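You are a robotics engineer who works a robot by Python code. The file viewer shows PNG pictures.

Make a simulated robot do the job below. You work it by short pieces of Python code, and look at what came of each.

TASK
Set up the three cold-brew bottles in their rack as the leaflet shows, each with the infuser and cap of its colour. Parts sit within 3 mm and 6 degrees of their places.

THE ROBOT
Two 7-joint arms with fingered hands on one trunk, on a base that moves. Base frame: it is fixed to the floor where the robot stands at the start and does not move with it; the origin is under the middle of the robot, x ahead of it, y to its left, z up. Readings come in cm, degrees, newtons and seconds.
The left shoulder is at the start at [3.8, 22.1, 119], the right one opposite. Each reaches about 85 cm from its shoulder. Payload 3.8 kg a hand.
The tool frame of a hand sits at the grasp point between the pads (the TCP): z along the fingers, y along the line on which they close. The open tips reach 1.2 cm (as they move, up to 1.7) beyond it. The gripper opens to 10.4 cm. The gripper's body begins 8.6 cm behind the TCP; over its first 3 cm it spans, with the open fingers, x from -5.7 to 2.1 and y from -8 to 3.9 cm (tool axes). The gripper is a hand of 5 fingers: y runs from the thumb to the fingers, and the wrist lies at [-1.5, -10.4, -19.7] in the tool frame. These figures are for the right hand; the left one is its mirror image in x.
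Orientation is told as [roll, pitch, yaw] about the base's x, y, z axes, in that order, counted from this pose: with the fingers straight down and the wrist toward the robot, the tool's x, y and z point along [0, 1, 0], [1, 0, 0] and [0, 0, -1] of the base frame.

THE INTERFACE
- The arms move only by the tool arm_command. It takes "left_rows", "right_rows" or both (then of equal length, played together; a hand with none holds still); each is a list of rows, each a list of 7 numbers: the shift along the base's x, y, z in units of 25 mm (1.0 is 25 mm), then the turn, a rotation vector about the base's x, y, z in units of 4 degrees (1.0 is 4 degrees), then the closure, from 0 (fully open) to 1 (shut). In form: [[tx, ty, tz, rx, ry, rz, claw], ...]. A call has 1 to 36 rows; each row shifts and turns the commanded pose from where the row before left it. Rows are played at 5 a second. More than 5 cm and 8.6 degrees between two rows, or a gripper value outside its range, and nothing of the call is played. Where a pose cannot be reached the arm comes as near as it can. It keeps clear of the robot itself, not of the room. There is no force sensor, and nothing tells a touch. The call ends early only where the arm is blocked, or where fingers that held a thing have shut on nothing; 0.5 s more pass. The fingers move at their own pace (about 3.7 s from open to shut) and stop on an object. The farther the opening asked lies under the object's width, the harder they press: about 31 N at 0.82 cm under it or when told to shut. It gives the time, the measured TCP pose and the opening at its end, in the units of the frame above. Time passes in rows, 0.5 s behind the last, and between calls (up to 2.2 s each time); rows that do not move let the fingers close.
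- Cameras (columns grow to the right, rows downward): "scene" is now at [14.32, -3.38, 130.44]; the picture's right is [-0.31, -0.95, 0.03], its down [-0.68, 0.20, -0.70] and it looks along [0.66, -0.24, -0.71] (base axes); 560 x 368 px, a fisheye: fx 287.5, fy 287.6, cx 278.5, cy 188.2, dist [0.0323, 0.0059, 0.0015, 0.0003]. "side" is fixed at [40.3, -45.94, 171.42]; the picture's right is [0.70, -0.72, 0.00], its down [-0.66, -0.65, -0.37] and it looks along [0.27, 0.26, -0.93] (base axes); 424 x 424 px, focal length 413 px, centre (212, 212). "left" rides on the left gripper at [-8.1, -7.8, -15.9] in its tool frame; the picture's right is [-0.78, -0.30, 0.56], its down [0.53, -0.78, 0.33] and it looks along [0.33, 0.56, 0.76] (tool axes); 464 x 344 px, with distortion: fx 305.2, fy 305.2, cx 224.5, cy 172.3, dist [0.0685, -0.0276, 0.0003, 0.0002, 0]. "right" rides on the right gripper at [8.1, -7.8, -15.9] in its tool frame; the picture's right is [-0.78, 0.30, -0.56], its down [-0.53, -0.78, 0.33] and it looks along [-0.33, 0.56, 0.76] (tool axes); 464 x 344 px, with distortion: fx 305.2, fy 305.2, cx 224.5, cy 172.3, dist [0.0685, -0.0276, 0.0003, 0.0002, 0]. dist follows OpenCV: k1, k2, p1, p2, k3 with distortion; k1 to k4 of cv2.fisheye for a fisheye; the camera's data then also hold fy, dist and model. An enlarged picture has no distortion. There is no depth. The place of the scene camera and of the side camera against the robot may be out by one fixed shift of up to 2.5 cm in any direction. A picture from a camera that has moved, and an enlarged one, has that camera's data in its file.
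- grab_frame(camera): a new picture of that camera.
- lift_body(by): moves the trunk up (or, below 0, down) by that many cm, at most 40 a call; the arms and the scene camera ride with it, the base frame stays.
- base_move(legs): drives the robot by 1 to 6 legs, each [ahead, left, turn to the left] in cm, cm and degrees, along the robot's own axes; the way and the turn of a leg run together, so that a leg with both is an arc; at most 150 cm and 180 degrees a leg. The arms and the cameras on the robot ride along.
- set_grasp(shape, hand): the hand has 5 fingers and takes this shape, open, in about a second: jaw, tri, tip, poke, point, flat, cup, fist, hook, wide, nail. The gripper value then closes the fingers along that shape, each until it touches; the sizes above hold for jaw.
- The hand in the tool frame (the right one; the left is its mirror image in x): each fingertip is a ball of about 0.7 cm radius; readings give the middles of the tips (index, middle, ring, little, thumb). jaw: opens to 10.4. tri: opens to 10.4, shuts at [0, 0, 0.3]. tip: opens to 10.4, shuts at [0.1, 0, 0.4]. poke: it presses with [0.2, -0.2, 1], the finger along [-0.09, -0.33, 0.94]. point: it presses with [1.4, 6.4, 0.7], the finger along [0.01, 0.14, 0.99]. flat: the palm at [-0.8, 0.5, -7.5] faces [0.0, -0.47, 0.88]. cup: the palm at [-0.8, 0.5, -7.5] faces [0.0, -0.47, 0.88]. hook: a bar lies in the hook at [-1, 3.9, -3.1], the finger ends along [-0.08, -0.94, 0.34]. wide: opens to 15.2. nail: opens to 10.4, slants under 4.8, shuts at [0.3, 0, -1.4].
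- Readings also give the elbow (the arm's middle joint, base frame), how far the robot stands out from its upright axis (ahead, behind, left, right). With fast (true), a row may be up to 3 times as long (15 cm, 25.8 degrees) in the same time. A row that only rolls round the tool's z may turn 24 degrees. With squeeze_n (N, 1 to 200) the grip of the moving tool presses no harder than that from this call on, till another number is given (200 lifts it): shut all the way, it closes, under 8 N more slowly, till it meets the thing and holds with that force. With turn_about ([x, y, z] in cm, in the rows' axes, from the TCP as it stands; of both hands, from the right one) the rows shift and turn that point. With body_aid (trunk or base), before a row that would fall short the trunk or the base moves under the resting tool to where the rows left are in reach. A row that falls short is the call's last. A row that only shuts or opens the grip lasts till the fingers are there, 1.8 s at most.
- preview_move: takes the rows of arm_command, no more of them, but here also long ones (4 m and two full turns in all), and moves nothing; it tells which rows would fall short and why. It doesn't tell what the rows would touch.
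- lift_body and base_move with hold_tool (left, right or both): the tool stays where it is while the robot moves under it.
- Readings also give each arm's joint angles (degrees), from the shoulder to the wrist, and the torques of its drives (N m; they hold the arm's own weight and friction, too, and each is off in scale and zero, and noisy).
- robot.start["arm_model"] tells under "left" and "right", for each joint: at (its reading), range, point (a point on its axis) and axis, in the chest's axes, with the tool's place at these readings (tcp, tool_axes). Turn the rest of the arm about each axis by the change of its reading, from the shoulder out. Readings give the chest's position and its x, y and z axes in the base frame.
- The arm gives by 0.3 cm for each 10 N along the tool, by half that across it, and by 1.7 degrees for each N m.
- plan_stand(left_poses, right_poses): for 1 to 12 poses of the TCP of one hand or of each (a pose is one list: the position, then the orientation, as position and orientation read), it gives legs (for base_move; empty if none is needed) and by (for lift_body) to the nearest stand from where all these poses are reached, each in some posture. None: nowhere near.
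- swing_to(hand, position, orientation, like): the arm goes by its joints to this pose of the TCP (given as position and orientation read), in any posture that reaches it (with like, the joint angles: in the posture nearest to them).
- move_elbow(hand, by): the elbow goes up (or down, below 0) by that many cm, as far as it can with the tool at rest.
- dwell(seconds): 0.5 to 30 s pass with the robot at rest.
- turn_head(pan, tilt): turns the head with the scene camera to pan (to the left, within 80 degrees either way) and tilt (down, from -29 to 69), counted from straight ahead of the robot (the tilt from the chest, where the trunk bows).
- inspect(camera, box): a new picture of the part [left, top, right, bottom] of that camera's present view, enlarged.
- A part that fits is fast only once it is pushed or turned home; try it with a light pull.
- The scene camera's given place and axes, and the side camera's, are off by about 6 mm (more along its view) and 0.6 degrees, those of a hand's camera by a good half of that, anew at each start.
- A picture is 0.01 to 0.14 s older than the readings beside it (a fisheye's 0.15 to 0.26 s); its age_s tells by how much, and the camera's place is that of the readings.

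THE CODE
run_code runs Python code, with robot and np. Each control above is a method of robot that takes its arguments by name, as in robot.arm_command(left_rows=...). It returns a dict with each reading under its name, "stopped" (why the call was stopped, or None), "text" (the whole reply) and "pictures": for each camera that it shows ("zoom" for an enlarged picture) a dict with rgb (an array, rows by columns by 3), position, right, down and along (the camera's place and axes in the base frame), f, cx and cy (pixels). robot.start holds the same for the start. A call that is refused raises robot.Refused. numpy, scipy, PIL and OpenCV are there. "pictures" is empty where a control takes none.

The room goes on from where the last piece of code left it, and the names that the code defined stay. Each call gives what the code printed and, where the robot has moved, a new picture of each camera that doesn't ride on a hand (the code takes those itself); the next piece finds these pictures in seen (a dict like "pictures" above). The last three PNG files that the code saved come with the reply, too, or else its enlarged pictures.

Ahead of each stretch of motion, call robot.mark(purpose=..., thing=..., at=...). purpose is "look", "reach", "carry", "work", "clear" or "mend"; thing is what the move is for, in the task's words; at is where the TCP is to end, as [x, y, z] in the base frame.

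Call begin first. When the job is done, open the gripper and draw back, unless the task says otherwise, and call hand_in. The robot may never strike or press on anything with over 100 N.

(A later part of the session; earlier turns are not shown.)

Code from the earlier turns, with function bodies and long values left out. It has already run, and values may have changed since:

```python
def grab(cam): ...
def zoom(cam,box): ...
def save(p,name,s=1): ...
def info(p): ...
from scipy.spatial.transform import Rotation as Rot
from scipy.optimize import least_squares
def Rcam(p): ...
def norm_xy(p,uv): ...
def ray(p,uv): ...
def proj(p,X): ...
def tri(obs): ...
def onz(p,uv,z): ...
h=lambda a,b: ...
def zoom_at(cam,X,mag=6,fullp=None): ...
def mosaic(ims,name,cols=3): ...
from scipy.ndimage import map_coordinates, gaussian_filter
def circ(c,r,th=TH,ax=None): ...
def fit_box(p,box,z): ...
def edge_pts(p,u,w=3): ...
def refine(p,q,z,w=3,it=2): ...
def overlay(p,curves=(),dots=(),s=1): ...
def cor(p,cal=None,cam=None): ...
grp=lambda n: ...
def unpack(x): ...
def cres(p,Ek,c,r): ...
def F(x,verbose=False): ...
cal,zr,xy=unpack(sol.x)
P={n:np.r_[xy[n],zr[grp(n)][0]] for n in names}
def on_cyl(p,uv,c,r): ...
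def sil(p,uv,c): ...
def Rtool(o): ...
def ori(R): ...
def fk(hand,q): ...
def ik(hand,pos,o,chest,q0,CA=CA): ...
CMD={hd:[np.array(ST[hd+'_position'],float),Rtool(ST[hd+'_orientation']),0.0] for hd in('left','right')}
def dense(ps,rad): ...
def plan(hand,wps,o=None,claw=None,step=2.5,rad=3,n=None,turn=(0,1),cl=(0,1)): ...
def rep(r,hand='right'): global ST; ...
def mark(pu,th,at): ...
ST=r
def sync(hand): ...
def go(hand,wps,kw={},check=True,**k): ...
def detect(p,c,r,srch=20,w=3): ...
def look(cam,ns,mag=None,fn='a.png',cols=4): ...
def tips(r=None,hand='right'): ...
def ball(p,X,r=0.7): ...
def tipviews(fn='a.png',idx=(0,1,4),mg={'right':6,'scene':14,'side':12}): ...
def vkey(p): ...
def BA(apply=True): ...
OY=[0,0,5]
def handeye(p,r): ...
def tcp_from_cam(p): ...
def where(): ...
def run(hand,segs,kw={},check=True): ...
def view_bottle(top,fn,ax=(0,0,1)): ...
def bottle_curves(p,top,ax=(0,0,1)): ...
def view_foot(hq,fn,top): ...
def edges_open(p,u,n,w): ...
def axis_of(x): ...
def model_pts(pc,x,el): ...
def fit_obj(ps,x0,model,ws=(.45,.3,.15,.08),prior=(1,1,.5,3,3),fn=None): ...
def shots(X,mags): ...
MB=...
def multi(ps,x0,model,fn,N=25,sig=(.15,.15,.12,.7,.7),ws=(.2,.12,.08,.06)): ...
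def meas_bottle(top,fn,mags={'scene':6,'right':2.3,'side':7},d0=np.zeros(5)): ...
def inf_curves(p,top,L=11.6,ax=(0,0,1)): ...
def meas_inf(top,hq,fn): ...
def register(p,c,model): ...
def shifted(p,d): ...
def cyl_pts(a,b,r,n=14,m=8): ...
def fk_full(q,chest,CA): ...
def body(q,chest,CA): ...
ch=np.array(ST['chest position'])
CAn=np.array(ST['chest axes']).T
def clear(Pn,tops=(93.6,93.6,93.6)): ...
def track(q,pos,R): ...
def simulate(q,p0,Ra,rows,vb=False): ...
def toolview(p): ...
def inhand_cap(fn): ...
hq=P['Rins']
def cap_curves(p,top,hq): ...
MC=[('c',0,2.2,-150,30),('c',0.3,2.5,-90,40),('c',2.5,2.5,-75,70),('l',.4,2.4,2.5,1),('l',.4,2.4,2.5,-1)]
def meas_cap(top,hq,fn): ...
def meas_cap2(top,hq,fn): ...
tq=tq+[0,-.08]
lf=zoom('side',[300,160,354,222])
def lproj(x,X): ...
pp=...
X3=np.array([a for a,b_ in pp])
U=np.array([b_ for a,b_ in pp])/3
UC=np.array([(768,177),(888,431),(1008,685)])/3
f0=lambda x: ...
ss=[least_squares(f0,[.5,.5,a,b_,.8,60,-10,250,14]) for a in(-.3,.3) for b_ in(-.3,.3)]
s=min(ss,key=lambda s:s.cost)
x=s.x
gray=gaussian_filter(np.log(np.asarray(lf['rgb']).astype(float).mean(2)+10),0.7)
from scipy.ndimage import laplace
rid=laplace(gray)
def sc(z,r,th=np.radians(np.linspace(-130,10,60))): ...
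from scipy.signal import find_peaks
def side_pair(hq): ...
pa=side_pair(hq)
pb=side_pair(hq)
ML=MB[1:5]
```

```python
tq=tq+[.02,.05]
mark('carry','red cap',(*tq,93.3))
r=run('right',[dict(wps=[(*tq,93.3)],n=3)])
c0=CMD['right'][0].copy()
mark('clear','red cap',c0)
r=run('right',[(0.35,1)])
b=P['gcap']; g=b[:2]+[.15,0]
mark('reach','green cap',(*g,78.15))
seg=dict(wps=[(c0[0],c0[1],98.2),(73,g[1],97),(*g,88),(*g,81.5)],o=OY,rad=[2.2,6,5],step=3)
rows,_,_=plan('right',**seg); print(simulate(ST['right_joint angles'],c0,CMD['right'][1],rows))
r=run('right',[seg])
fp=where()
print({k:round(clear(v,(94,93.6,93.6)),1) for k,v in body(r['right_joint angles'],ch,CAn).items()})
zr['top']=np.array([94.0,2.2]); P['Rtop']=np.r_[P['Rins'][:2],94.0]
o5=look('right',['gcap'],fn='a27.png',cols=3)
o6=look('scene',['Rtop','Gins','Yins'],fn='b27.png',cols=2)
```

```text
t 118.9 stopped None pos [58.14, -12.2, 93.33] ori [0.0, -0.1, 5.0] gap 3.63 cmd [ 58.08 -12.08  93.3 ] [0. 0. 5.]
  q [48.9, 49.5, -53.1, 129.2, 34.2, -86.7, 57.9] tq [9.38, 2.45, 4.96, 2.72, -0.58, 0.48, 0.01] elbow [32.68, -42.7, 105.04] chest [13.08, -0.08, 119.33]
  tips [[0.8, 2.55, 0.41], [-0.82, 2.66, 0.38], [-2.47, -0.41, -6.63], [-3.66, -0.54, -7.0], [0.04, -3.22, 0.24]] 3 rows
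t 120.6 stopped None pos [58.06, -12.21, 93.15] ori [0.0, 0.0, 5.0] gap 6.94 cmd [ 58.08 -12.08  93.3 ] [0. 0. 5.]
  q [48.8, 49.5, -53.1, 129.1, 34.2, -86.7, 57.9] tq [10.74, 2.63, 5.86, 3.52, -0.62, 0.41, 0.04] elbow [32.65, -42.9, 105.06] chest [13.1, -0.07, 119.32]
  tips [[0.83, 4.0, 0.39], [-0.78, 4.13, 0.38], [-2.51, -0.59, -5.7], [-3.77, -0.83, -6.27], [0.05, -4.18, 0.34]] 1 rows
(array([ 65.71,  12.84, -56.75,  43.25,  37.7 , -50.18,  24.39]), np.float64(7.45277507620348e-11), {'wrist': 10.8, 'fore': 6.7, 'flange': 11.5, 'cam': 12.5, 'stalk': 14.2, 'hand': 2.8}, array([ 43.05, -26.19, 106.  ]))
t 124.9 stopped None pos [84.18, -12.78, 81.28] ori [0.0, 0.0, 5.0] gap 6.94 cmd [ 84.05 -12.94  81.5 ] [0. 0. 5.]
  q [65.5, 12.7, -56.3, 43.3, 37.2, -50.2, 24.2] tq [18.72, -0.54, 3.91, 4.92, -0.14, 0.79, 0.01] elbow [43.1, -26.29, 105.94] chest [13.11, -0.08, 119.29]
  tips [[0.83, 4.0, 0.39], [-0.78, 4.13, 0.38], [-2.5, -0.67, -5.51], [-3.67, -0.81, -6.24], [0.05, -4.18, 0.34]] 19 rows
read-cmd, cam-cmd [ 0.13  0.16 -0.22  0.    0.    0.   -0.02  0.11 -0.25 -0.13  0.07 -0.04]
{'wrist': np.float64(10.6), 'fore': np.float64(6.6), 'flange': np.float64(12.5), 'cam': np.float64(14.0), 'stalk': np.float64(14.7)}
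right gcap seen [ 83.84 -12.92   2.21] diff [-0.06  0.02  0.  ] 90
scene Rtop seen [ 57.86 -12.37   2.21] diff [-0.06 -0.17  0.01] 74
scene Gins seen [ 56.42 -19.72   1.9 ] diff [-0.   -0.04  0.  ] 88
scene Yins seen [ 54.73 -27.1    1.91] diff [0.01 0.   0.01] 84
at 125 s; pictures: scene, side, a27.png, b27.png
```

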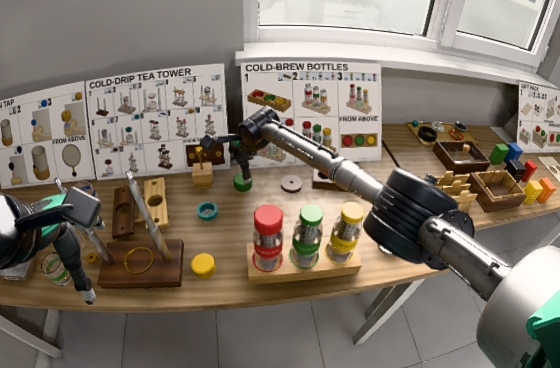

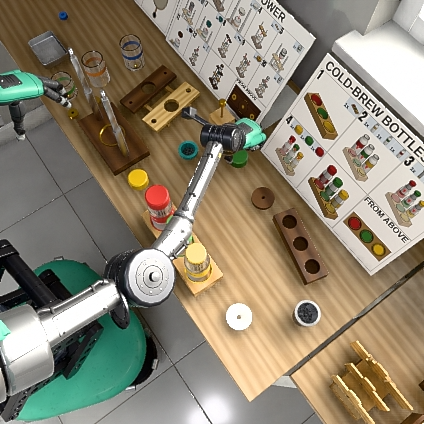

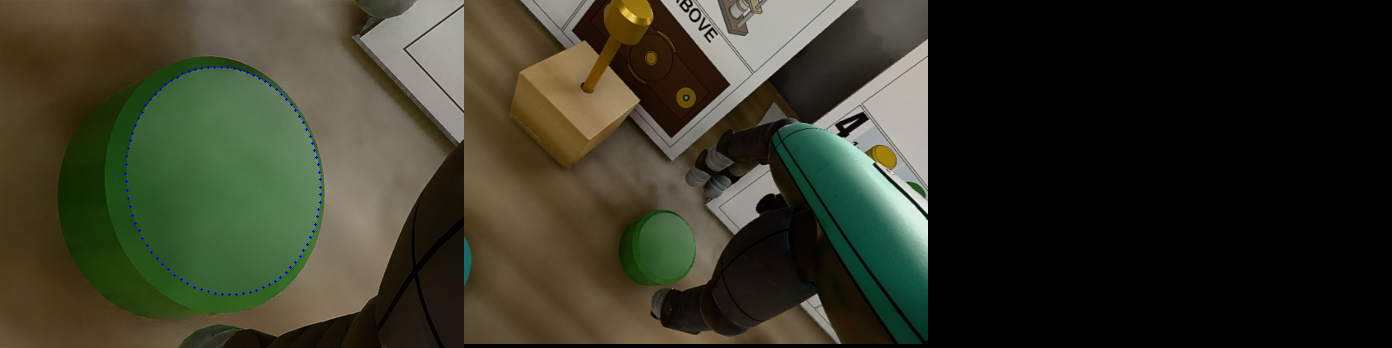

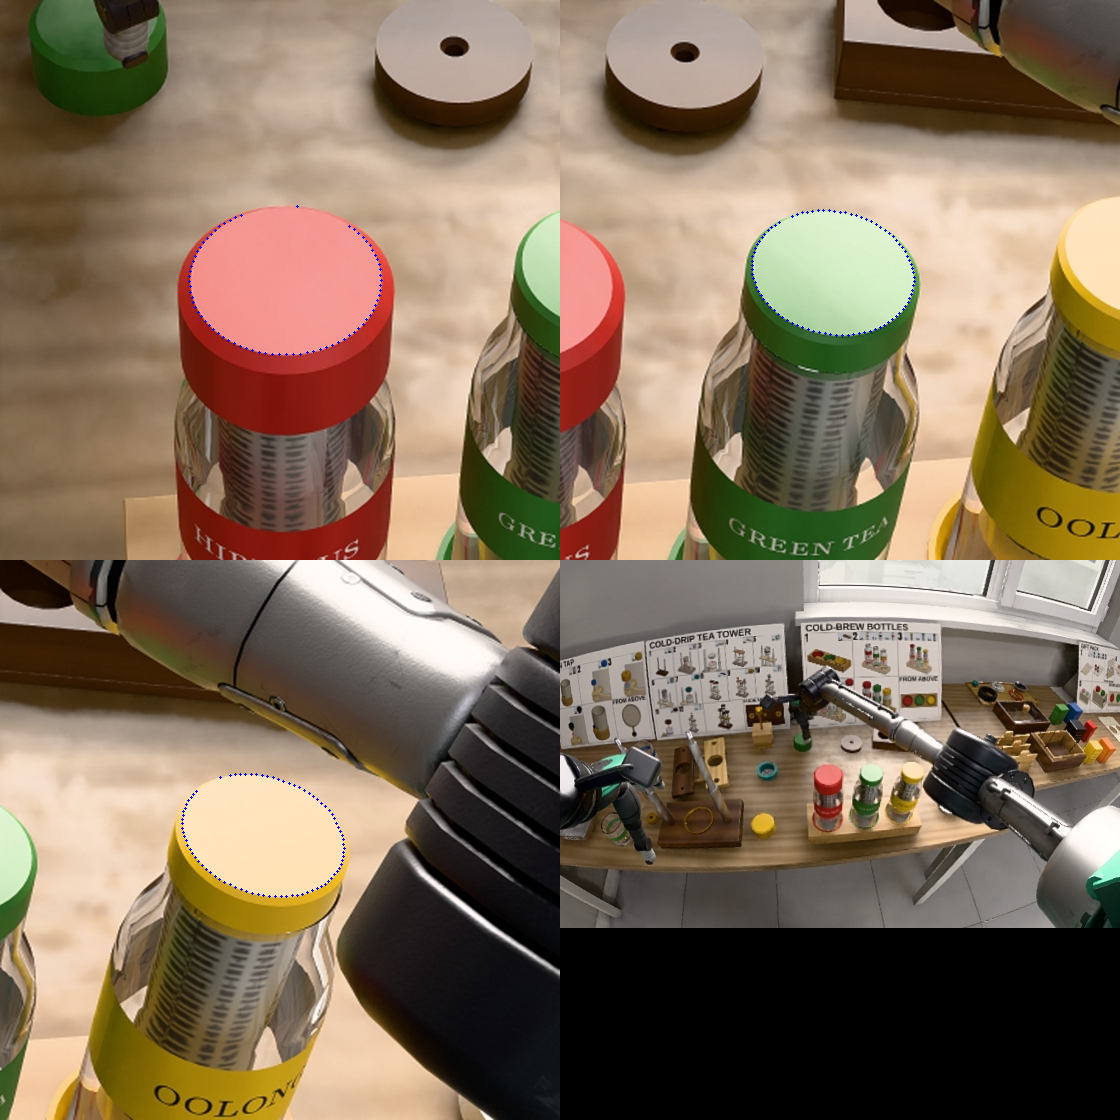

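```python
g=g+[-.09,-.02]
r=run('right',[dict(wps=[(*g,78.15)],claw=0.4,step=1.2),(1,2)])
fp=where()
assert 3.3<r['right_finger_gap']<4.4
hq=P['Gins']; t0=hq[:2]+[.14,.05]
seg=dict(wps=[(*g,87),(70,-16.5,98.6),(*t0,98.2),(*t0,96.3)],rad=[5,6,1.6],step=2.8)
rows,_,_=plan('right',**seg); sim=simulate(ST['right_joint angles'],CMD['right'][0],CMD['right'][1],rows); print(sim)
assert min(v for k,v in sim[2].items() if k!='hand')>2
mark('carry','green cap',(*t0,93.3))
r=run('right',[seg])
fp=where()
xh=inhand_cap('h5.png')
x=meas_cap(np.r_[hq[:2],96.9],hq,'m12.png')
```

```text
t 127.9 stopped None pos [84.08, -12.85, 77.85] ori [0.0, 0.0, 5.0] gap 3.8 cmd [ 83.96 -12.96  78.15] [0. 0. 5.]
  q [64.5, 9.5, -56.2, 35.9, 37.0, -44.7, 22.1] tq [18.26, -0.83, 2.95, 4.83, -0.18, 0.73, 0.04] elbow [43.05, -24.55, 105.17] chest [13.12, -0.07, 119.29]
  tips [[0.93, 2.72, 0.4], [-1.02, 2.58, 0.38], [-2.48, -0.74, -6.2], [-3.61, -0.79, -6.81], [0.03, -2.97, 0.25]] 6 rows
read-cmd, cam-cmd [ 0.12  0.11 -0.3   0.    0.    0.    0.04 -0.03 -0.33 -0.07 -0.06  0.03]
(array([ 43.18,  66.13, -41.01, 134.98,  46.44, -79.96,  53.14]), np.float64(1.7760071999513612e-13), {'wrist': 9.6, 'fore': 4.6, 'flange': 12.0, 'cam': 13.1, 'stalk': 14.0, 'hand': 3.3}, array([ 27.16, -48.07, 109.63]))
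t 132.6 stopped None pos [56.69, -19.59, 96.11] ori [0.0, 0.0, 5.0] gap 3.83 cmd [ 56.56 -19.63  96.3 ] [0. 0. 5.]
  q [45.8, 67.5, -43.9, 135.3, 47.0, -78.8, 54.2] tq [8.69, 4.42, 5.74, 2.07, -0.69, 0.49, -0.04] elbow [27.28, -48.26, 110.16] chest [13.3, -0.02, 119.19]
  tips [[0.93, 2.72, 0.4], [-0.9, 2.7, 0.43], [-2.56, -0.41, -6.62], [-3.67, -0.52, -7.09], [-0.06, -3.05, 0.3]] 21 rows
read-cmd, cam-cmd [ 0.13  0.04 -0.19  0.    0.    0.   -0.05  0.01 -0.18 -0.01 -0.07  0.07]
    [-0.11  0.05  0.99  0.35 -0.05] 110
    [-0.11  0.05  0.99  0.36 -0.06] 110
    [-0.11  0.04  0.99  0.35 -0.04] 110
cap in hand [-0.11  0.05  1.    0.35 -0.06] 115
    [ 56.54 -19.62  96.79   1.29  -0.99] 104
    [ 56.4  -19.55  96.97   1.38  -0.96] 104
    [ 56.55 -19.61  96.78   1.43  -0.97] 103
scene+side: top-hq [0.13 0.06 3.18] tilt [ 1.31 -0.87] lip [0.07 0.1  0.68] 105
   scene cap [0.19 0.04] 66 head [-0.05  0.02] 21
   right cap [ 0.16 -0.01] 71 head [-0.05 -0.04] 29
   side cap [0.37 0.05] 35 head [-0.01 -0.02] 26
at 133 s; pictures: scene, side, h5.png, m12.png
```

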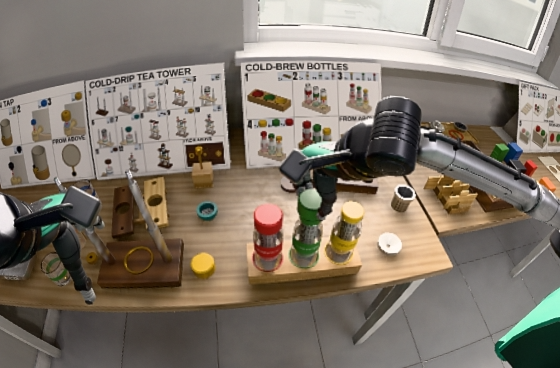

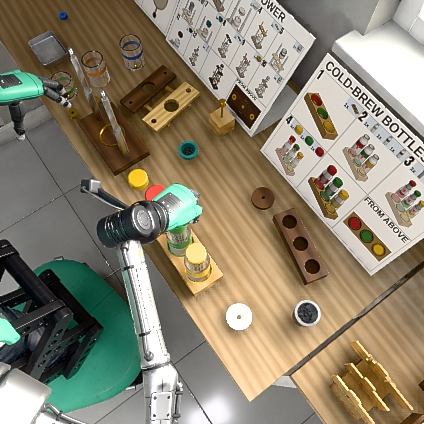

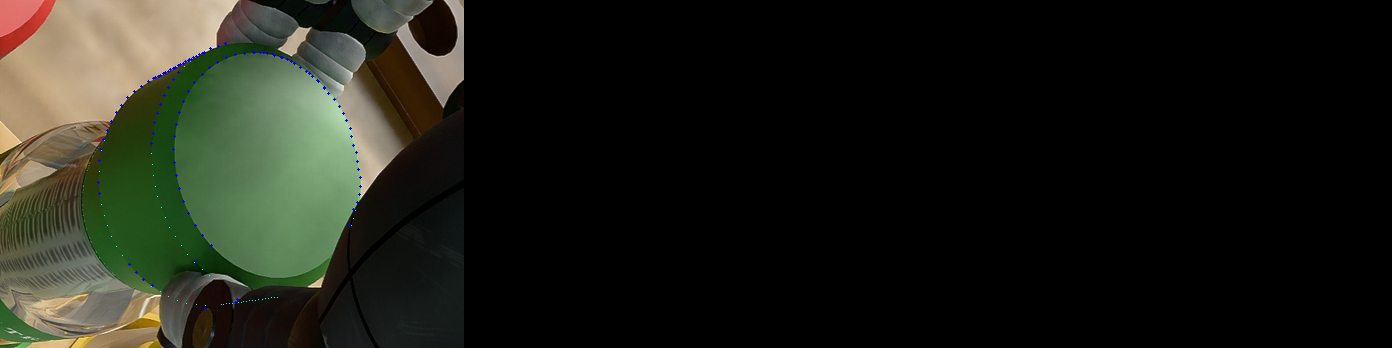

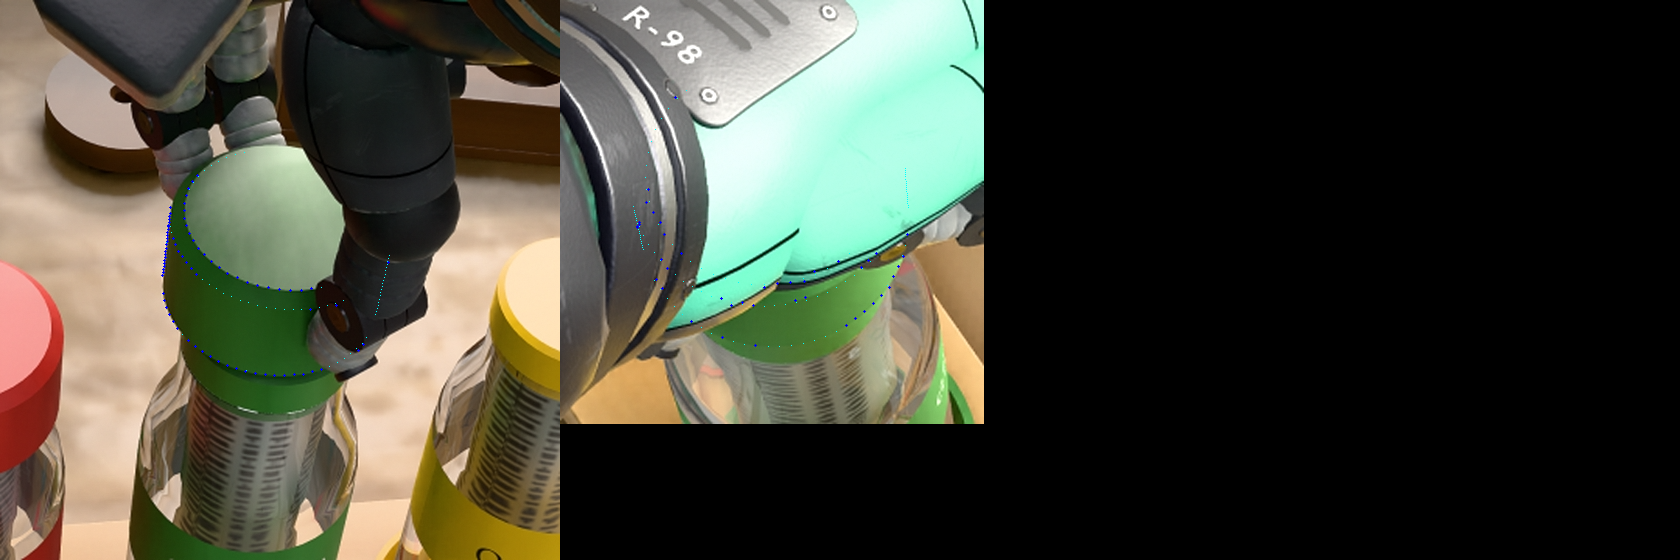

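```python
tq=t0+[-.06,-.1]
r=run('right',[dict(wps=[(*tq,95.95),(*tq,93.45)],step=0.6,rad=.2)])
fp=where()
assert r['right_position'][2]<93.55
mark('work','green cap',(*tq,92.65))
r=run('right',[dict(wps=[(*tq,92.65)],n=3)])
fp=where()
x=meas_cap2(np.r_[hq[:2],94.0],hq,'m13.png')
xh=inhand_cap('h6.png')
pa=side_pair(hq)
r=run('right',[dict(wps=[(*tq,93.85)],n=4)])
fp=where()
pb=side_pair(hq)
mosaic([pa[0],pb[0],pa[1],pb[1]],'pull2.png',2)
def pull_eval(btp):
    for ps in(pa,pb):
        a=multi(ps,np.r_[btp,0,0],ML,None,sig=(.05,.05,.25,.1,.1),N=12)[0]; c=multi(ps,np.r_[hq[:2],94.2,0,0],MC,None,sig=(.05,.05,.25,.1,.1),N=12,ws=(.12,.08,.05))[0]
        print('bottle',a,'label mid',a[:3]-6.4*axis_of(a),'cap',c)
pull_eval(P['Gbtp']); print(P['ghole'])
```

```text
t 134.3 stopped None pos [56.56, -19.79, 93.36] ori [0.0, 0.0, 5.0] gap 3.83 cmd [ 56.5  -19.73  93.45] [0. 0. 5.]
  q [42.4, 67.8, -45.8, 134.6, 42.7, -75.4, 55.2] tq [8.88, 4.77, 5.64, 2.25, -0.53, 0.4, -0.03] elbow [26.74, -48.42, 109.66] chest [13.29, -0.01, 119.2]
  tips [[0.93, 2.72, 0.4], [-0.9, 2.7, 0.43], [-2.56, -0.41, -6.62], [-3.67, -0.52, -7.09], [-0.06, -3.05, 0.3]] 7 rows
read-cmd, cam-cmd [ 0.06 -0.06 -0.09  0.    0.    0.   -0.14  0.04 -0.16 -0.11 -0.03  0.07]
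t 135.1 stopped None pos [56.56, -19.63, 93.18] ori [0.0, -0.4, 5.1] gap 3.79 cmd [ 56.5  -19.73  92.65] [0. 0. 5.]
  q [41.9, 67.7, -46.0, 134.4, 41.9, -74.8, 55.3] tq [3.3, 4.8, 1.1, 0.83, 0.3, 0.08, -0.02] elbow [26.4, -48.11, 109.5] chest [13.14, 0.07, 119.22]
  tips [[0.93, 2.72, 0.4], [-0.81, 2.64, 0.32], [-2.56, -0.41, -6.62], [-3.67, -0.52, -7.09], [-0.06, -3.05, 0.3]] 3 rows
read-cmd, cam-cmd [ 0.06  0.1   0.53  0.   -0.4   0.1   0.01  0.07  0.41  0.01 -0.44 -0.  ]
    [ 56.36 -19.68  93.97   1.55  -0.9 ] 104
    [ 56.51 -19.77  93.74   1.58  -1.28] 103
    [ 56.32 -19.66  94.03   1.57  -0.88] 102
scene+side: top-hq [-0.05 -0.    0.36] tilt [ 1.68 -1.02] 105
    [-0.14  0.1   1.13  0.96 -0.09] 111
    [-0.14  0.1   1.13  1.   -0.1 ] 110
    [-0.13  0.09  1.12  0.97 -0.11] 110
cap in hand [-0.13  0.09  1.12  0.97 -0.12] 118
t 136.2 stopped None pos [56.56, -19.64, 93.64] ori [-0.1, 0.2, 5.1] gap 3.75 cmd [ 56.5  -19.73  93.85] [0. 0. 5.]
  q [42.6, 67.6, -45.4, 134.5, 43.2, -75.8, 54.9] tq [10.35, 4.62, 6.9, 2.53, -0.77, 0.63, 0.04] elbow [26.92, -48.52, 109.75] chest [13.18, -0.06, 119.25]
  tips [[0.93, 2.72, 0.4], [-0.79, 2.61, 0.37], [-2.56, -0.41, -6.62], [-3.67, -0.52, -7.09], [0.04, -3.06, 0.33]] 4 rows
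read-cmd, cam-cmd [ 0.06  0.09 -0.21 -0.1   0.2   0.1  -0.01 -0.07 -0.29 -0.06  0.02  0.04]
    [ 56.56 -19.64  92.47   2.     0.06] 131
    [ 56.42 -19.7   92.45   0.73  -0.35] 126
    [ 56.44 -19.7   92.45   0.85  -0.31] 125
    [ 56.39 -19.69  93.98   0.16  -0.46] 101
    [ 56.49 -19.74  93.87  -0.01  -0.15] 100
    [ 56.36 -19.68  94.05  -0.16   0.04] 98
bottle [ 56.57 -19.64  92.48   2.19   0.01] label mid [ 56.33 -19.65  86.08] cap [ 56.39 -19.69  93.97   0.65  -0.77]
    [ 56.47 -19.72  92.73   0.97  -0.69] 133
    [ 56.49 -19.71  92.73   1.11  -0.63] 133
    [ 56.47 -19.72  92.73   0.98  -0.71] 133
    [ 56.32 -19.66  94.36   1.53  -1.13] 104
    [ 56.27 -19.64  94.43   1.44  -1.1 ] 104
    [ 56.4  -19.7   94.25   1.64  -1.27] 102
bottle [ 56.46 -19.72  92.73   0.95  -0.74] label mid [ 56.36 -19.64  86.33] cap [ 56.31 -19.65  94.39   1.56  -1.09]
[ 56.35 -19.7   79.96]
at 136 s; pictures: scene, side, m13.png, h6.png, pull2.png
```

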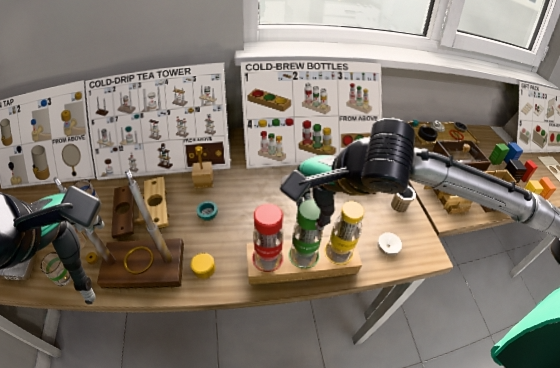

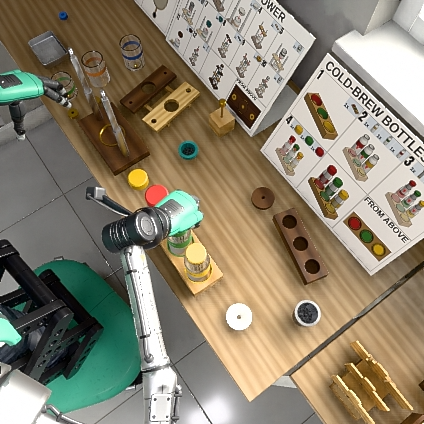

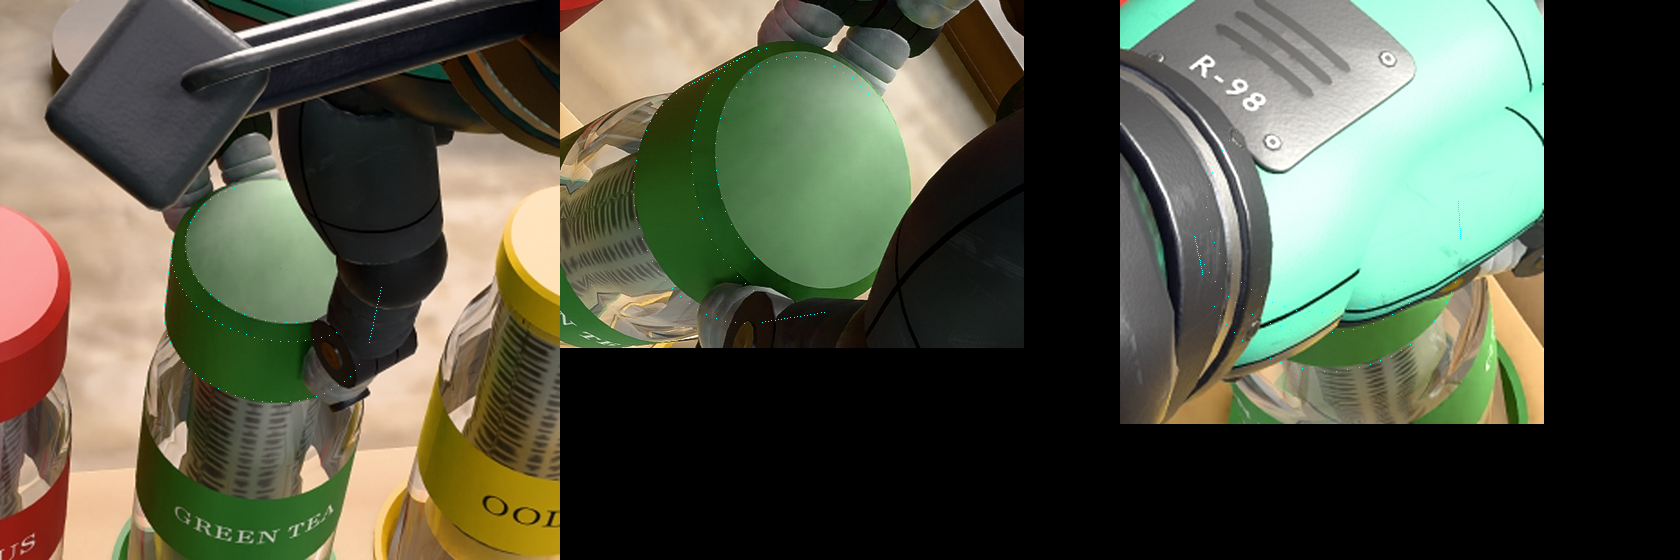

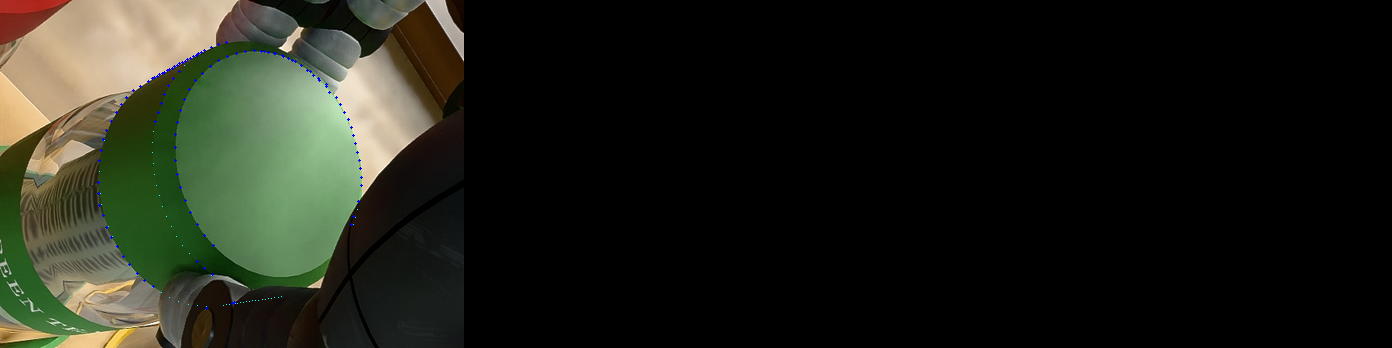

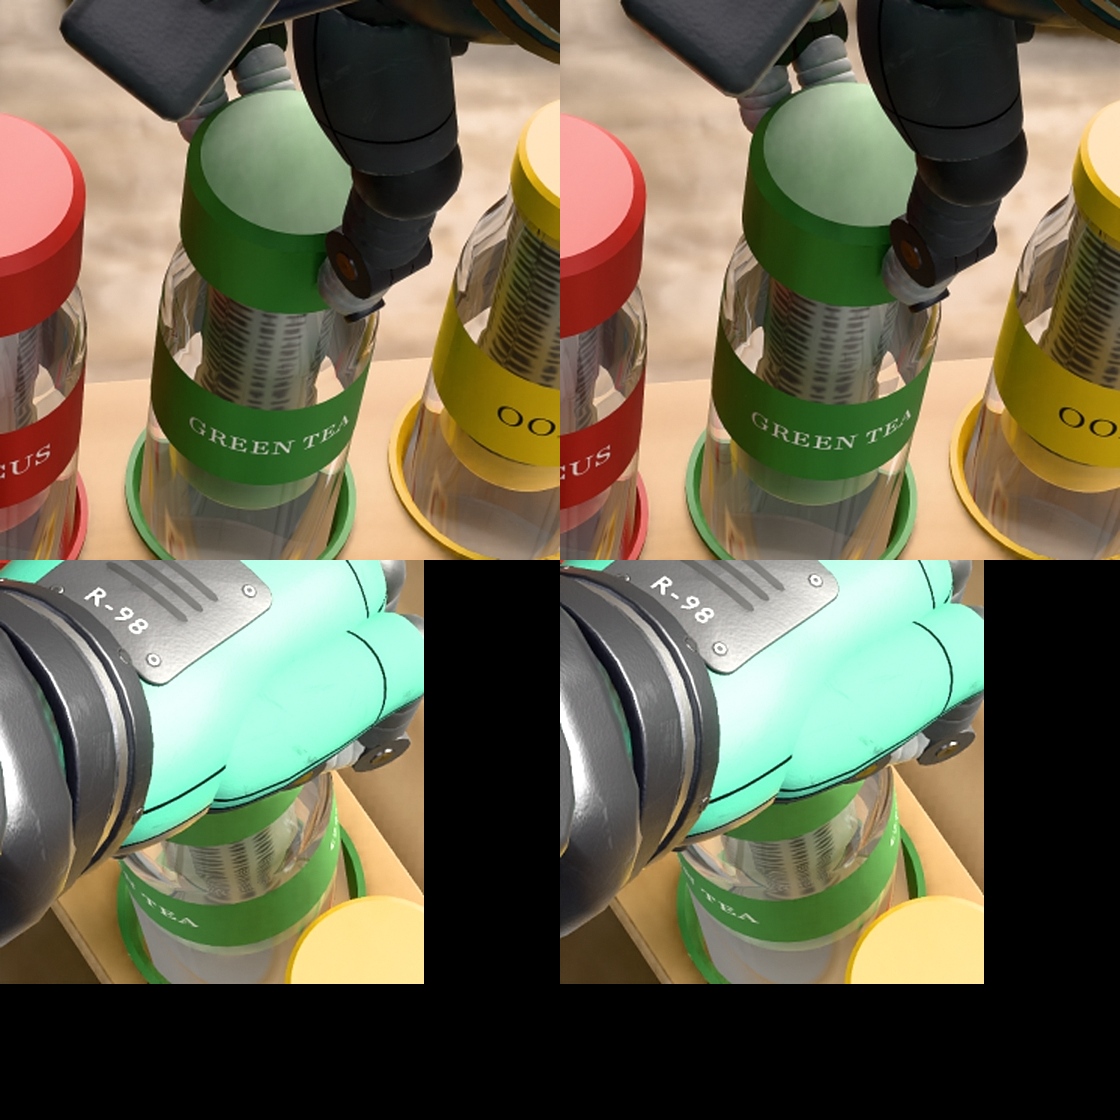

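```python
mark('carry','green cap',(*tq,93.3))
r=run('right',[dict(wps=[(*tq,93.3)],n=3)])
c0=CMD['right'][0].copy()
mark('clear','green cap',c0)
r=run('right',[(0.35,1)])
b=P['ycap']; g=b[:2]+[.08,0]
sync('left')
rows,end,_=plan('right',[(c0[0],c0[1],98.5),(*g,98.3),(*g,81.5)],o=OY,rad=[2.2,4.5],step=2.8)
print(simulate(ST['right_joint angles'],c0,CMD['right'][1],rows))
l0=CMD['left'][0]
lrows,lend,_=plan('left',[l0+[.8,3,-6],l0+[.8,10,-9]],n=12,rad=4)
lrows+=[[0.]*7]*(len(rows)-len(lrows))
tx=robot.preview_move(left_rows=lrows,right_rows=rows)['text']; print(tx)
assert 'fall short' not in tx
mark('reach','yellow cap',(*g,78.1))
r=robot.arm_command(left_rows=lrows,right_rows=rows); CMD['right']=end; CMD['left']=lend; rep(r,'left'); rep(r)
fp=where()
print({k:round(clear(v,(94,94,93.6)),1) for k,v in body(r['right_joint angles'],ch,CAn).items()})
P['Gtop']=np.r_[P['Gins'][:2],94.0]
o5=look('right',['ycap'],fn='a28.png',cols=3)
o6=look('side',['Rtop','Gtop','Yins'],fn='b28.png',cols=4)
```

```text
t 137.2 stopped None pos [56.59, -19.78, 93.33] ori [0.0, -0.1, 5.2] gap 3.75 cmd [ 56.5  -19.73  93.3 ] [0. 0. 5.]
  q [42.0, 67.9, -45.6, 134.5, 42.6, -75.0, 55.0] tq [8.17, 5.34, 5.51, 2.34, -0.46, 0.14, 0.03] elbow [26.67, -48.25, 109.32] chest [13.15, -0.04, 119.26]
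  tips [[0.93, 2.72, 0.4], [-0.79, 2.61, 0.37], [-2.56, -0.41, -6.62], [-3.67, -0.52, -7.09], [0.04, -3.06, 0.33]] 3 rows
t 138.7 stopped None pos [56.47, -19.7, 93.03] ori [0.0, 0.0, 5.2] gap 6.86 cmd [ 56.5  -19.73  93.3 ] [0. 0. 5.]
  q [41.9, 67.9, -45.7, 134.4, 42.4, -74.9, 55.1] tq [8.74, 4.9, 5.95, 2.74, -0.59, 0.45, 0.04] elbow [26.55, -48.32, 109.7] chest [13.17, -0.06, 119.25]
  tips [[0.77, 4.11, 0.36], [-0.92, 4.13, 0.42], [-2.53, -0.65, -5.51], [-3.74, -0.82, -6.1], [0.0, -4.29, 0.31]] 1 rows
(array([ 51.47,  23.72, -72.28, 102.01,  16.84, -79.43,  66.9 ]), np.float64(6.080473360801222e-14), {'wrist': 9.6, 'fore': 7.9, 'flange': 5.7, 'cam': 8.1, 'stalk': 10.2, 'hand': 2.9}, array([ 37.72, -31.3 , 100.29]))
every row is in reach
left fingertips at the last pose, as now bent (base frame): [[58.5, 24.0, 90.9], [58.6, 25.7, 90.8], [58.7, 27.4, 91.2], [58.4, 28.9, 93.1], [46.8, 24.6, 91.0]]
right fingertips at the last pose, as now bent (base frame): [[65.4, 2.4, 80.9], [65.5, 0.7, 80.9], [60.9, -1.3, 86.9], [60.9, -2.5, 87.5], [57.2, 0.9, 81.0]]
t 143.2 stopped None pos [52.79, 24.6, 91.1] ori [0.0, 0.0, 0.2] gap 10.38 cmd [52.69 24.71 91.11] [0.  0.  0.2]
  q [19.9, 82.1, -30.8, 140.4, 40.2, -65.7, 62.4] tq [6.5, 7.12, 6.31, 1.86, -0.69, 0.33, -0.1] elbow [21.14, 50.76, 114.09] chest [13.18, 0.0, 119.37]
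t 143.2 stopped None pos [61.29, 1.3, 81.26] ori [0.0, 0.0, 5.2] gap 6.86 cmd [61.29  1.22 81.5 ] [0. 0. 5.]
  q [51.2, 23.8, -72.2, 102.2, 16.6, -79.4, 66.8] tq [12.18, -1.71, 5.53, 4.78, -0.73, 0.38, 0.08] elbow [37.92, -30.97, 100.01] chest [13.18, 0.0, 119.37]
read-cmd, cam-cmd [ 0.    0.08 -0.24  0.    0.    0.2  -0.02 -0.04 -0.23 -0.07 -0.04 -0.02]
{'wrist': np.float64(9.3), 'fore': np.float64(7.6), 'flange': np.float64(5.6), 'cam': np.float64(8.3), 'stalk': np.float64(10.1)}
right ycap seen [61.11  1.18  2.2 ] diff [-0.1  -0.04 -0.01] 79
side Rtop seen [ 57.85 -12.32   2.2 ] diff [-0.07 -0.12  0.  ] 85
side Gtop seen [ 56.39 -19.58   2.2 ] diff [-0.03  0.1   0.  ] 88
side Yins seen [ 54.72 -27.04   1.9 ] diff [0.   0.06 0.  ] 81
at 143 s; pictures: scene, side, a28.png, b28.png
```

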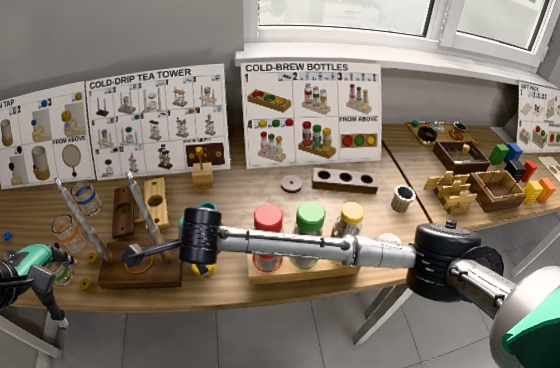

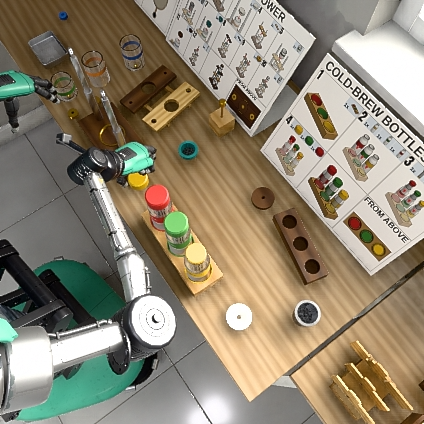

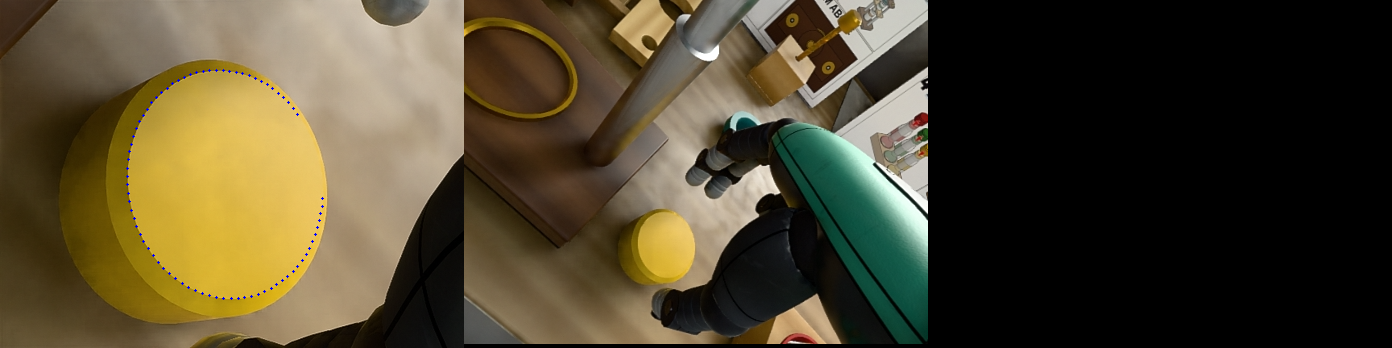

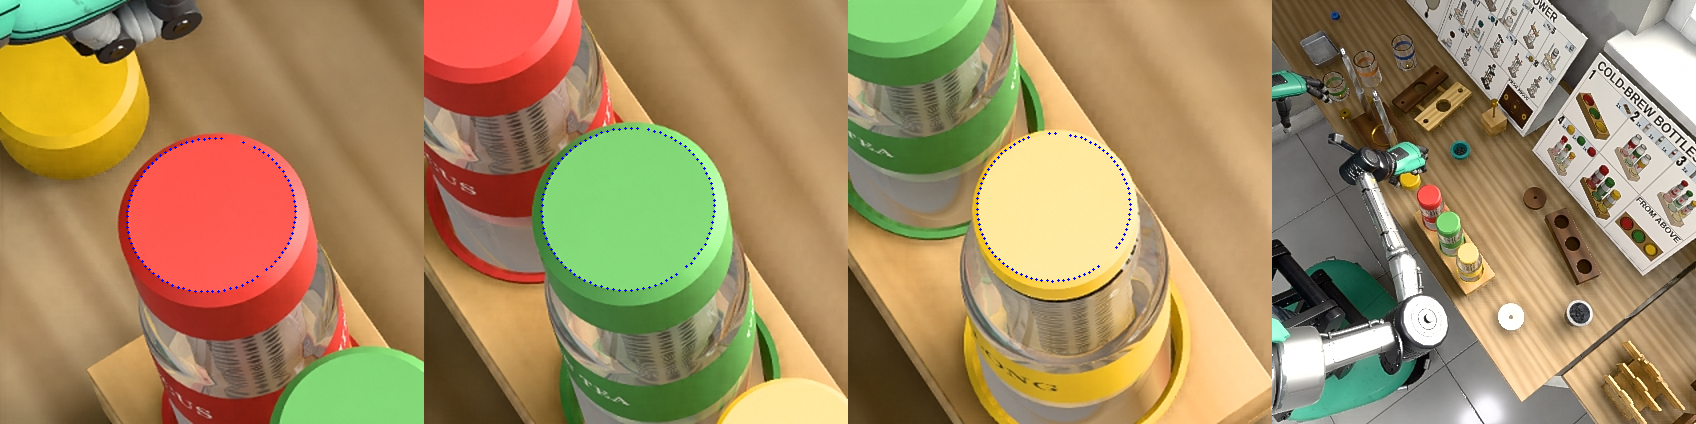

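```python
g=g+[-.05,0]
r=run('right',[dict(wps=[(*g,78.1)],claw=0.4,step=1.2),(1,2)])
fp=where()
assert 3.3<r['right_finger_gap']<4.4
P['Yins'][:2]=[54.72,-27.08]
hq=P['Yins']; t0=hq[:2]+[.08,-.05]
seg=dict(wps=[(*g,98.6),(*t0,98.3),(*t0,96.3)],rad=[5,1.8],step=2.8)
rows,_,_=plan('right',**seg); sim=simulate(ST['right_joint angles'],CMD['right'][0],CMD['right'][1],rows); print(sim)
assert min(sim[2].values())>2
mark('carry','yellow cap',(*t0,93.3))
r=run('right',[seg])
fp=where()
xh=inhand_cap('h7.png')
ps=shots(hq+[0,0,1.3],{'scene':11,'right':3.2})
pr=[shifted(p,register(p,P['Ybtp'],[('c',4.7,2.75,-70,70),('c',8.02,2.75,-60,60),('l',4.9,7.9,2.75,1),('l',4.9,7.9,2.75,-1)] if p['cam']=='scene' else [('c',0,2.06,-70,70)])) for p in ps]
x,n=multi(pr,np.r_[hq[:2],96.95,0,0],MC,'m14.png',sig=(.08,.08,.1,.4,.4),ws=(.12,.08,.05,.04)); print(x[:3]-hq,x[3:],n)
for p in pr: print(p['cam'],fit_obj([p],np.r_[hq[:2],96.95,0,0],MC,ws=(.2,.12,.08,.04),prior=(.3,.3,.001,.01,.01))[0][:2]-hq[:2])
```

```text
t 146.3 stopped None pos [61.31, 1.21, 77.93] ori [0.0, 0.0, 5.2] gap 3.81 cmd [61.24  1.22 78.1 ] [0. 0. 5.]
  q [48.7, 23.1, -73.6, 98.3, 13.6, -75.1, 67.7] tq [12.42, -1.61, 5.45, 5.17, -0.68, 0.28, 0.04] elbow [36.7, -30.99, 99.07] chest [13.18, -0.01, 119.37]
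  tips [[0.9, 2.62, 0.43], [-0.9, 2.68, 0.4], [-2.49, -0.7, -6.36], [-3.62, -0.85, -6.82], [-0.02, -2.99, 0.31]] 6 rows
read-cmd, cam-cmd [ 0.07 -0.01 -0.17  0.    0.    0.2  -0.08  0.02 -0.23 -0.08 -0.02  0.14]
(array([ 35.32,  90.06, -36.04, 136.62,  57.73, -59.51,  50.53]), np.float64(1.0000215111101216e-12), {'wrist': 7.4, 'fore': 6.6, 'flange': 5.6, 'cam': 8.2, 'stalk': 9.6, 'hand': 3.4}, array([ 20.02, -51.36, 118.73]))
t 151.6 stopped None pos [54.74, -26.94, 96.06] ori [0.0, 0.0, 5.2] gap 3.82 cmd [ 54.8  -27.13  96.3 ] [0. 0. 5.]
  q [36.3, 90.3, -37.3, 137.0, 57.4, -59.2, 50.8] tq [6.4, 7.99, 6.28, 0.45, -0.41, 0.58, 0.0] elbow [19.97, -51.29, 118.7] chest [13.18, -0.01, 119.36]
  tips [[0.78, 2.69, 0.43], [-0.9, 2.68, 0.4], [-2.5, -0.38, -6.53], [-3.75, -0.56, -7.07], [-0.02, -2.99, 0.31]] 25 rows
read-cmd, cam-cmd [-0.06  0.19 -0.24  0.    0.    0.2  -0.04  0.14 -0.24 -0.05 -0.18  0.  ]
    [-0.09  0.12  1.11  1.    0.1 ] 116
    [-0.09  0.12  1.11  1.03  0.09] 116
    [-0.09  0.12  1.11  1.03  0.09] 116
cap in hand [-0.1   0.13  1.12  1.01  0.09] 121
  reg scene [ 0.01 -0.03  0.  ] 57
  reg right [ 0.08  0.07 -0.  ] 25
code23:15: RuntimeWarning: invalid value encountered in sqrt
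  X=top+r*(ca*e1+sg*np.sqrt(1-ca*ca)*e2)-np.outer(np.linspace(d0,d1,20),ax); return proj(pc,X),proj(pc,X-ax*.05)
    [ 54.83 -27.1   96.65   2.72  -0.9 ] 121
    [ 54.85 -27.11  96.61   2.87  -1.12] 117
    [ 54.86 -27.12  96.6    2.92  -1.15] 117
[ 0.11 -0.02  3.04] [ 2.62 -1.02] 138
scene [-0.02  0.14]
right [-0.03  0.06]
at 152 s; pictures: scene, side, h7.png, m14.png
```

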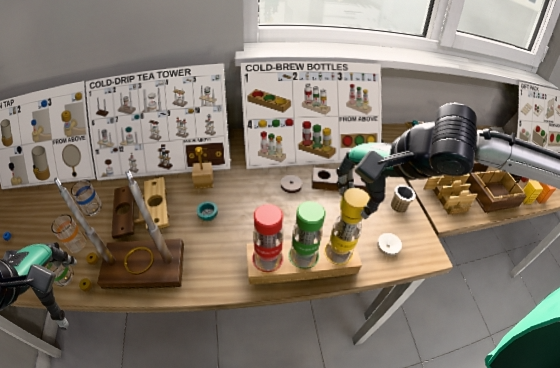

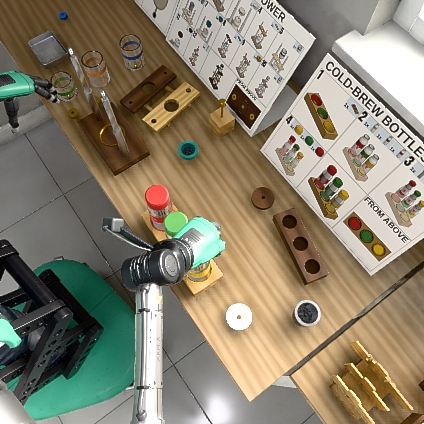

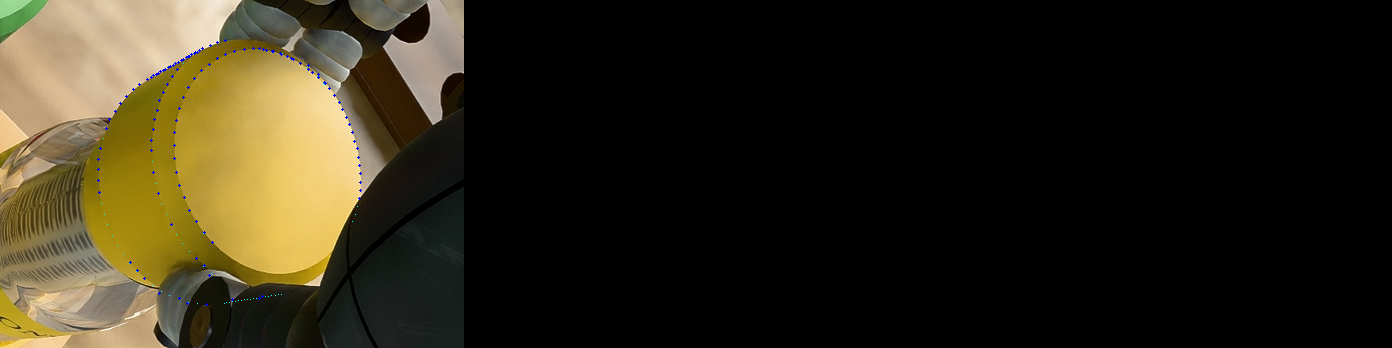

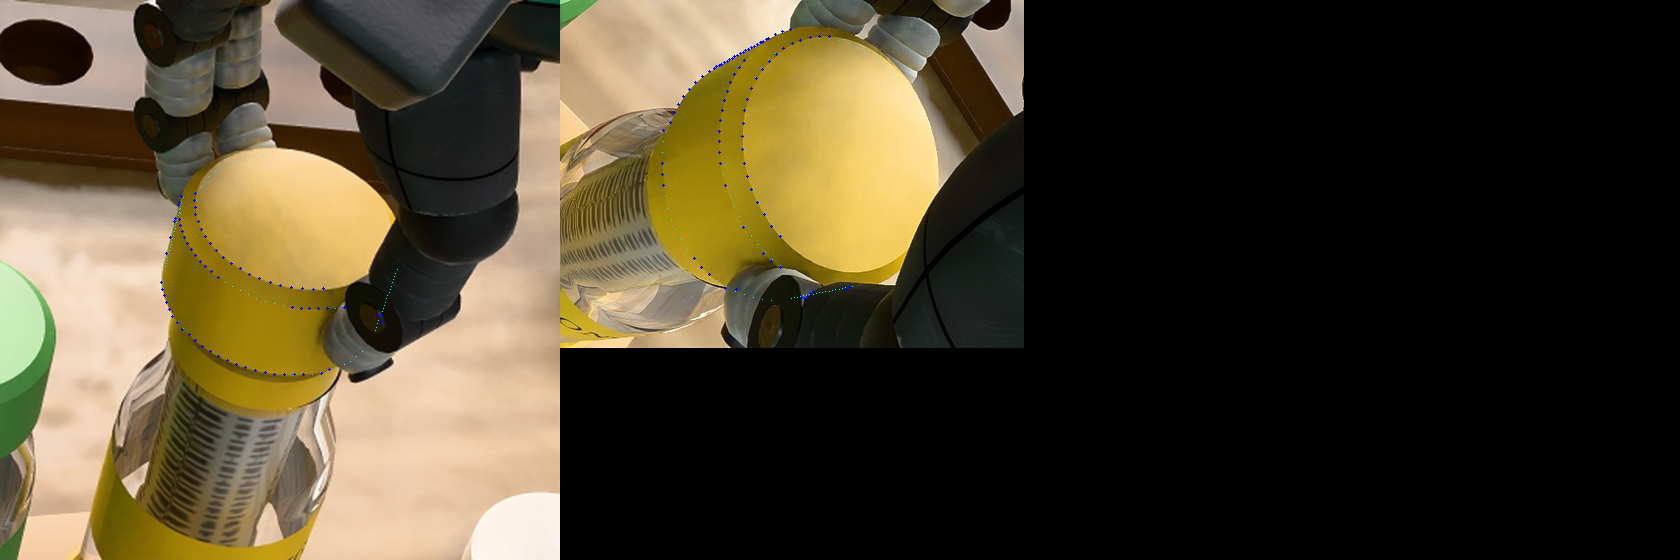

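```python
tq=t0+[-.02,-.07]
r=run('right',[dict(wps=[(*tq,95.95),(*tq,93.45)],step=0.6,rad=.2)])
fp=where()
assert r['right_position'][2]<93.6
mark('work','yellow cap',(*tq,92.65))
r=run('right',[dict(wps=[(*tq,92.65)],n=3)])
fp=where()
xh=inhand_cap('h8.png')
pa=side_pair(hq); ha=zoom('right',[90,170,290,320])
r=run('right',[dict(wps=[(*tq,93.85)],n=4)])
fp=where()
pb=side_pair(hq); hb_=zoom('right',[90,170,290,320])
mosaic([pa[0],pb[0],ha,hb_],'pull3.png',2)
for ps,dz in((pa,0),(pb,0),(pb,.3)):
    a=fit_obj(ps[:1],np.r_[P['Ybtp']+[0,0,dz],0,0],ML,ws=(.3,.15,.08,.05),prior=(.5,.5,.001,.01,.01))[0]; c=fit_obj(ps[:1],np.r_[hq[:2],94+dz,0,0],MC,ws=(.25,.15,.08,.05),prior=(.5,.5,.001,.01,.01))[0]
    print(dz,'bottle',a[:3],'cap',c[:3])
print(P['yhole'])
```

```text
t 153.3 stopped None pos [54.77, -27.1, 93.3] ori [0.0, -0.1, 5.2] gap 3.82 cmd [ 54.78 -27.2   93.45] [0. 0. 5.]
  q [33.3, 89.4, -39.8, 136.0, 51.8, -56.3, 52.8] tq [5.8, 7.28, 5.24, 1.02, -0.3, 0.36, 0.02] elbow [20.2, -51.45, 118.13] chest [13.16, -0.01, 119.36]
  tips [[0.78, 2.69, 0.43], [-0.9, 2.68, 0.4], [-2.5, -0.38, -6.53], [-3.75, -0.56, -7.07], [-0.02, -2.99, 0.31]] 7 rows
read-cmd, cam-cmd [-0.01  0.1  -0.15  0.   -0.1   0.2  -0.12 -0.07 -0.13 -0.09 -0.02  0.09]
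t 154.1 stopped None pos [54.9, -27.1, 93.05] ori [-0.1, -0.4, 5.1] gap 3.83 cmd [ 54.78 -27.2   92.65] [0. 0. 5.]
  q [33.0, 89.1, -40.1, 135.7, 50.9, -55.8, 53.0] tq [1.55, 7.25, 1.31, 0.15, 0.32, -0.39, -0.12] elbow [20.05, -51.56, 118.11] chest [13.04, 0.0, 119.34]
  tips [[0.78, 2.69, 0.43], [-0.9, 2.68, 0.4], [-2.5, -0.38, -6.53], [-3.75, -0.56, -7.07], [-0.02, -2.99, 0.31]] 3 rows
read-cmd, cam-cmd [ 0.12  0.1   0.4  -0.1  -0.4   0.1  -0.12  0.09  0.39 -0.17 -0.42  0.04]
    [-0.13  0.1   1.25  1.24 -0.34] 110
    [-0.14  0.11  1.26  1.28 -0.34] 109
    [-0.14  0.1   1.26  1.24 -0.34] 109
cap in hand [-0.13  0.09  1.24  1.21 -0.28] 118
t 155.1 stopped None pos [54.69, -27.01, 93.53] ori [0.0, -0.1, 5.1] gap 3.79 cmd [ 54.78 -27.2   93.85] [0. 0. 5.]
  q [33.4, 89.6, -39.5, 136.3, 52.2, -56.5, 52.8] tq [8.03, 7.27, 6.95, 1.36, -0.46, 0.49, 0.0] elbow [19.97, -51.42, 118.27] chest [13.28, -0.05, 119.32]
  tips [[0.78, 2.69, 0.43], [-0.9, 2.68, 0.4], [-2.5, -0.38, -6.53], [-3.75, -0.56, -7.07], [-0.02, -2.99, 0.31]] 4 rows
read-cmd, cam-cmd [-0.09  0.19 -0.32  0.   -0.1   0.1  -0.1   0.14 -0.41  0.06  0.    0.  ]
0 bottle [ 54.68 -27.06  92.48] cap [ 54.75 -27.1   94.  ]
0 bottle [ 54.67 -27.2   92.48] cap [ 54.73 -27.25  94.  ]
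0.3 bottle [ 54.52 -27.06  92.78] cap [ 54.51 -27.07  94.3 ]
[ 54.82 -27.15  79.96]
at 155 s; pictures: scene, side, h8.png, pull3.png
```

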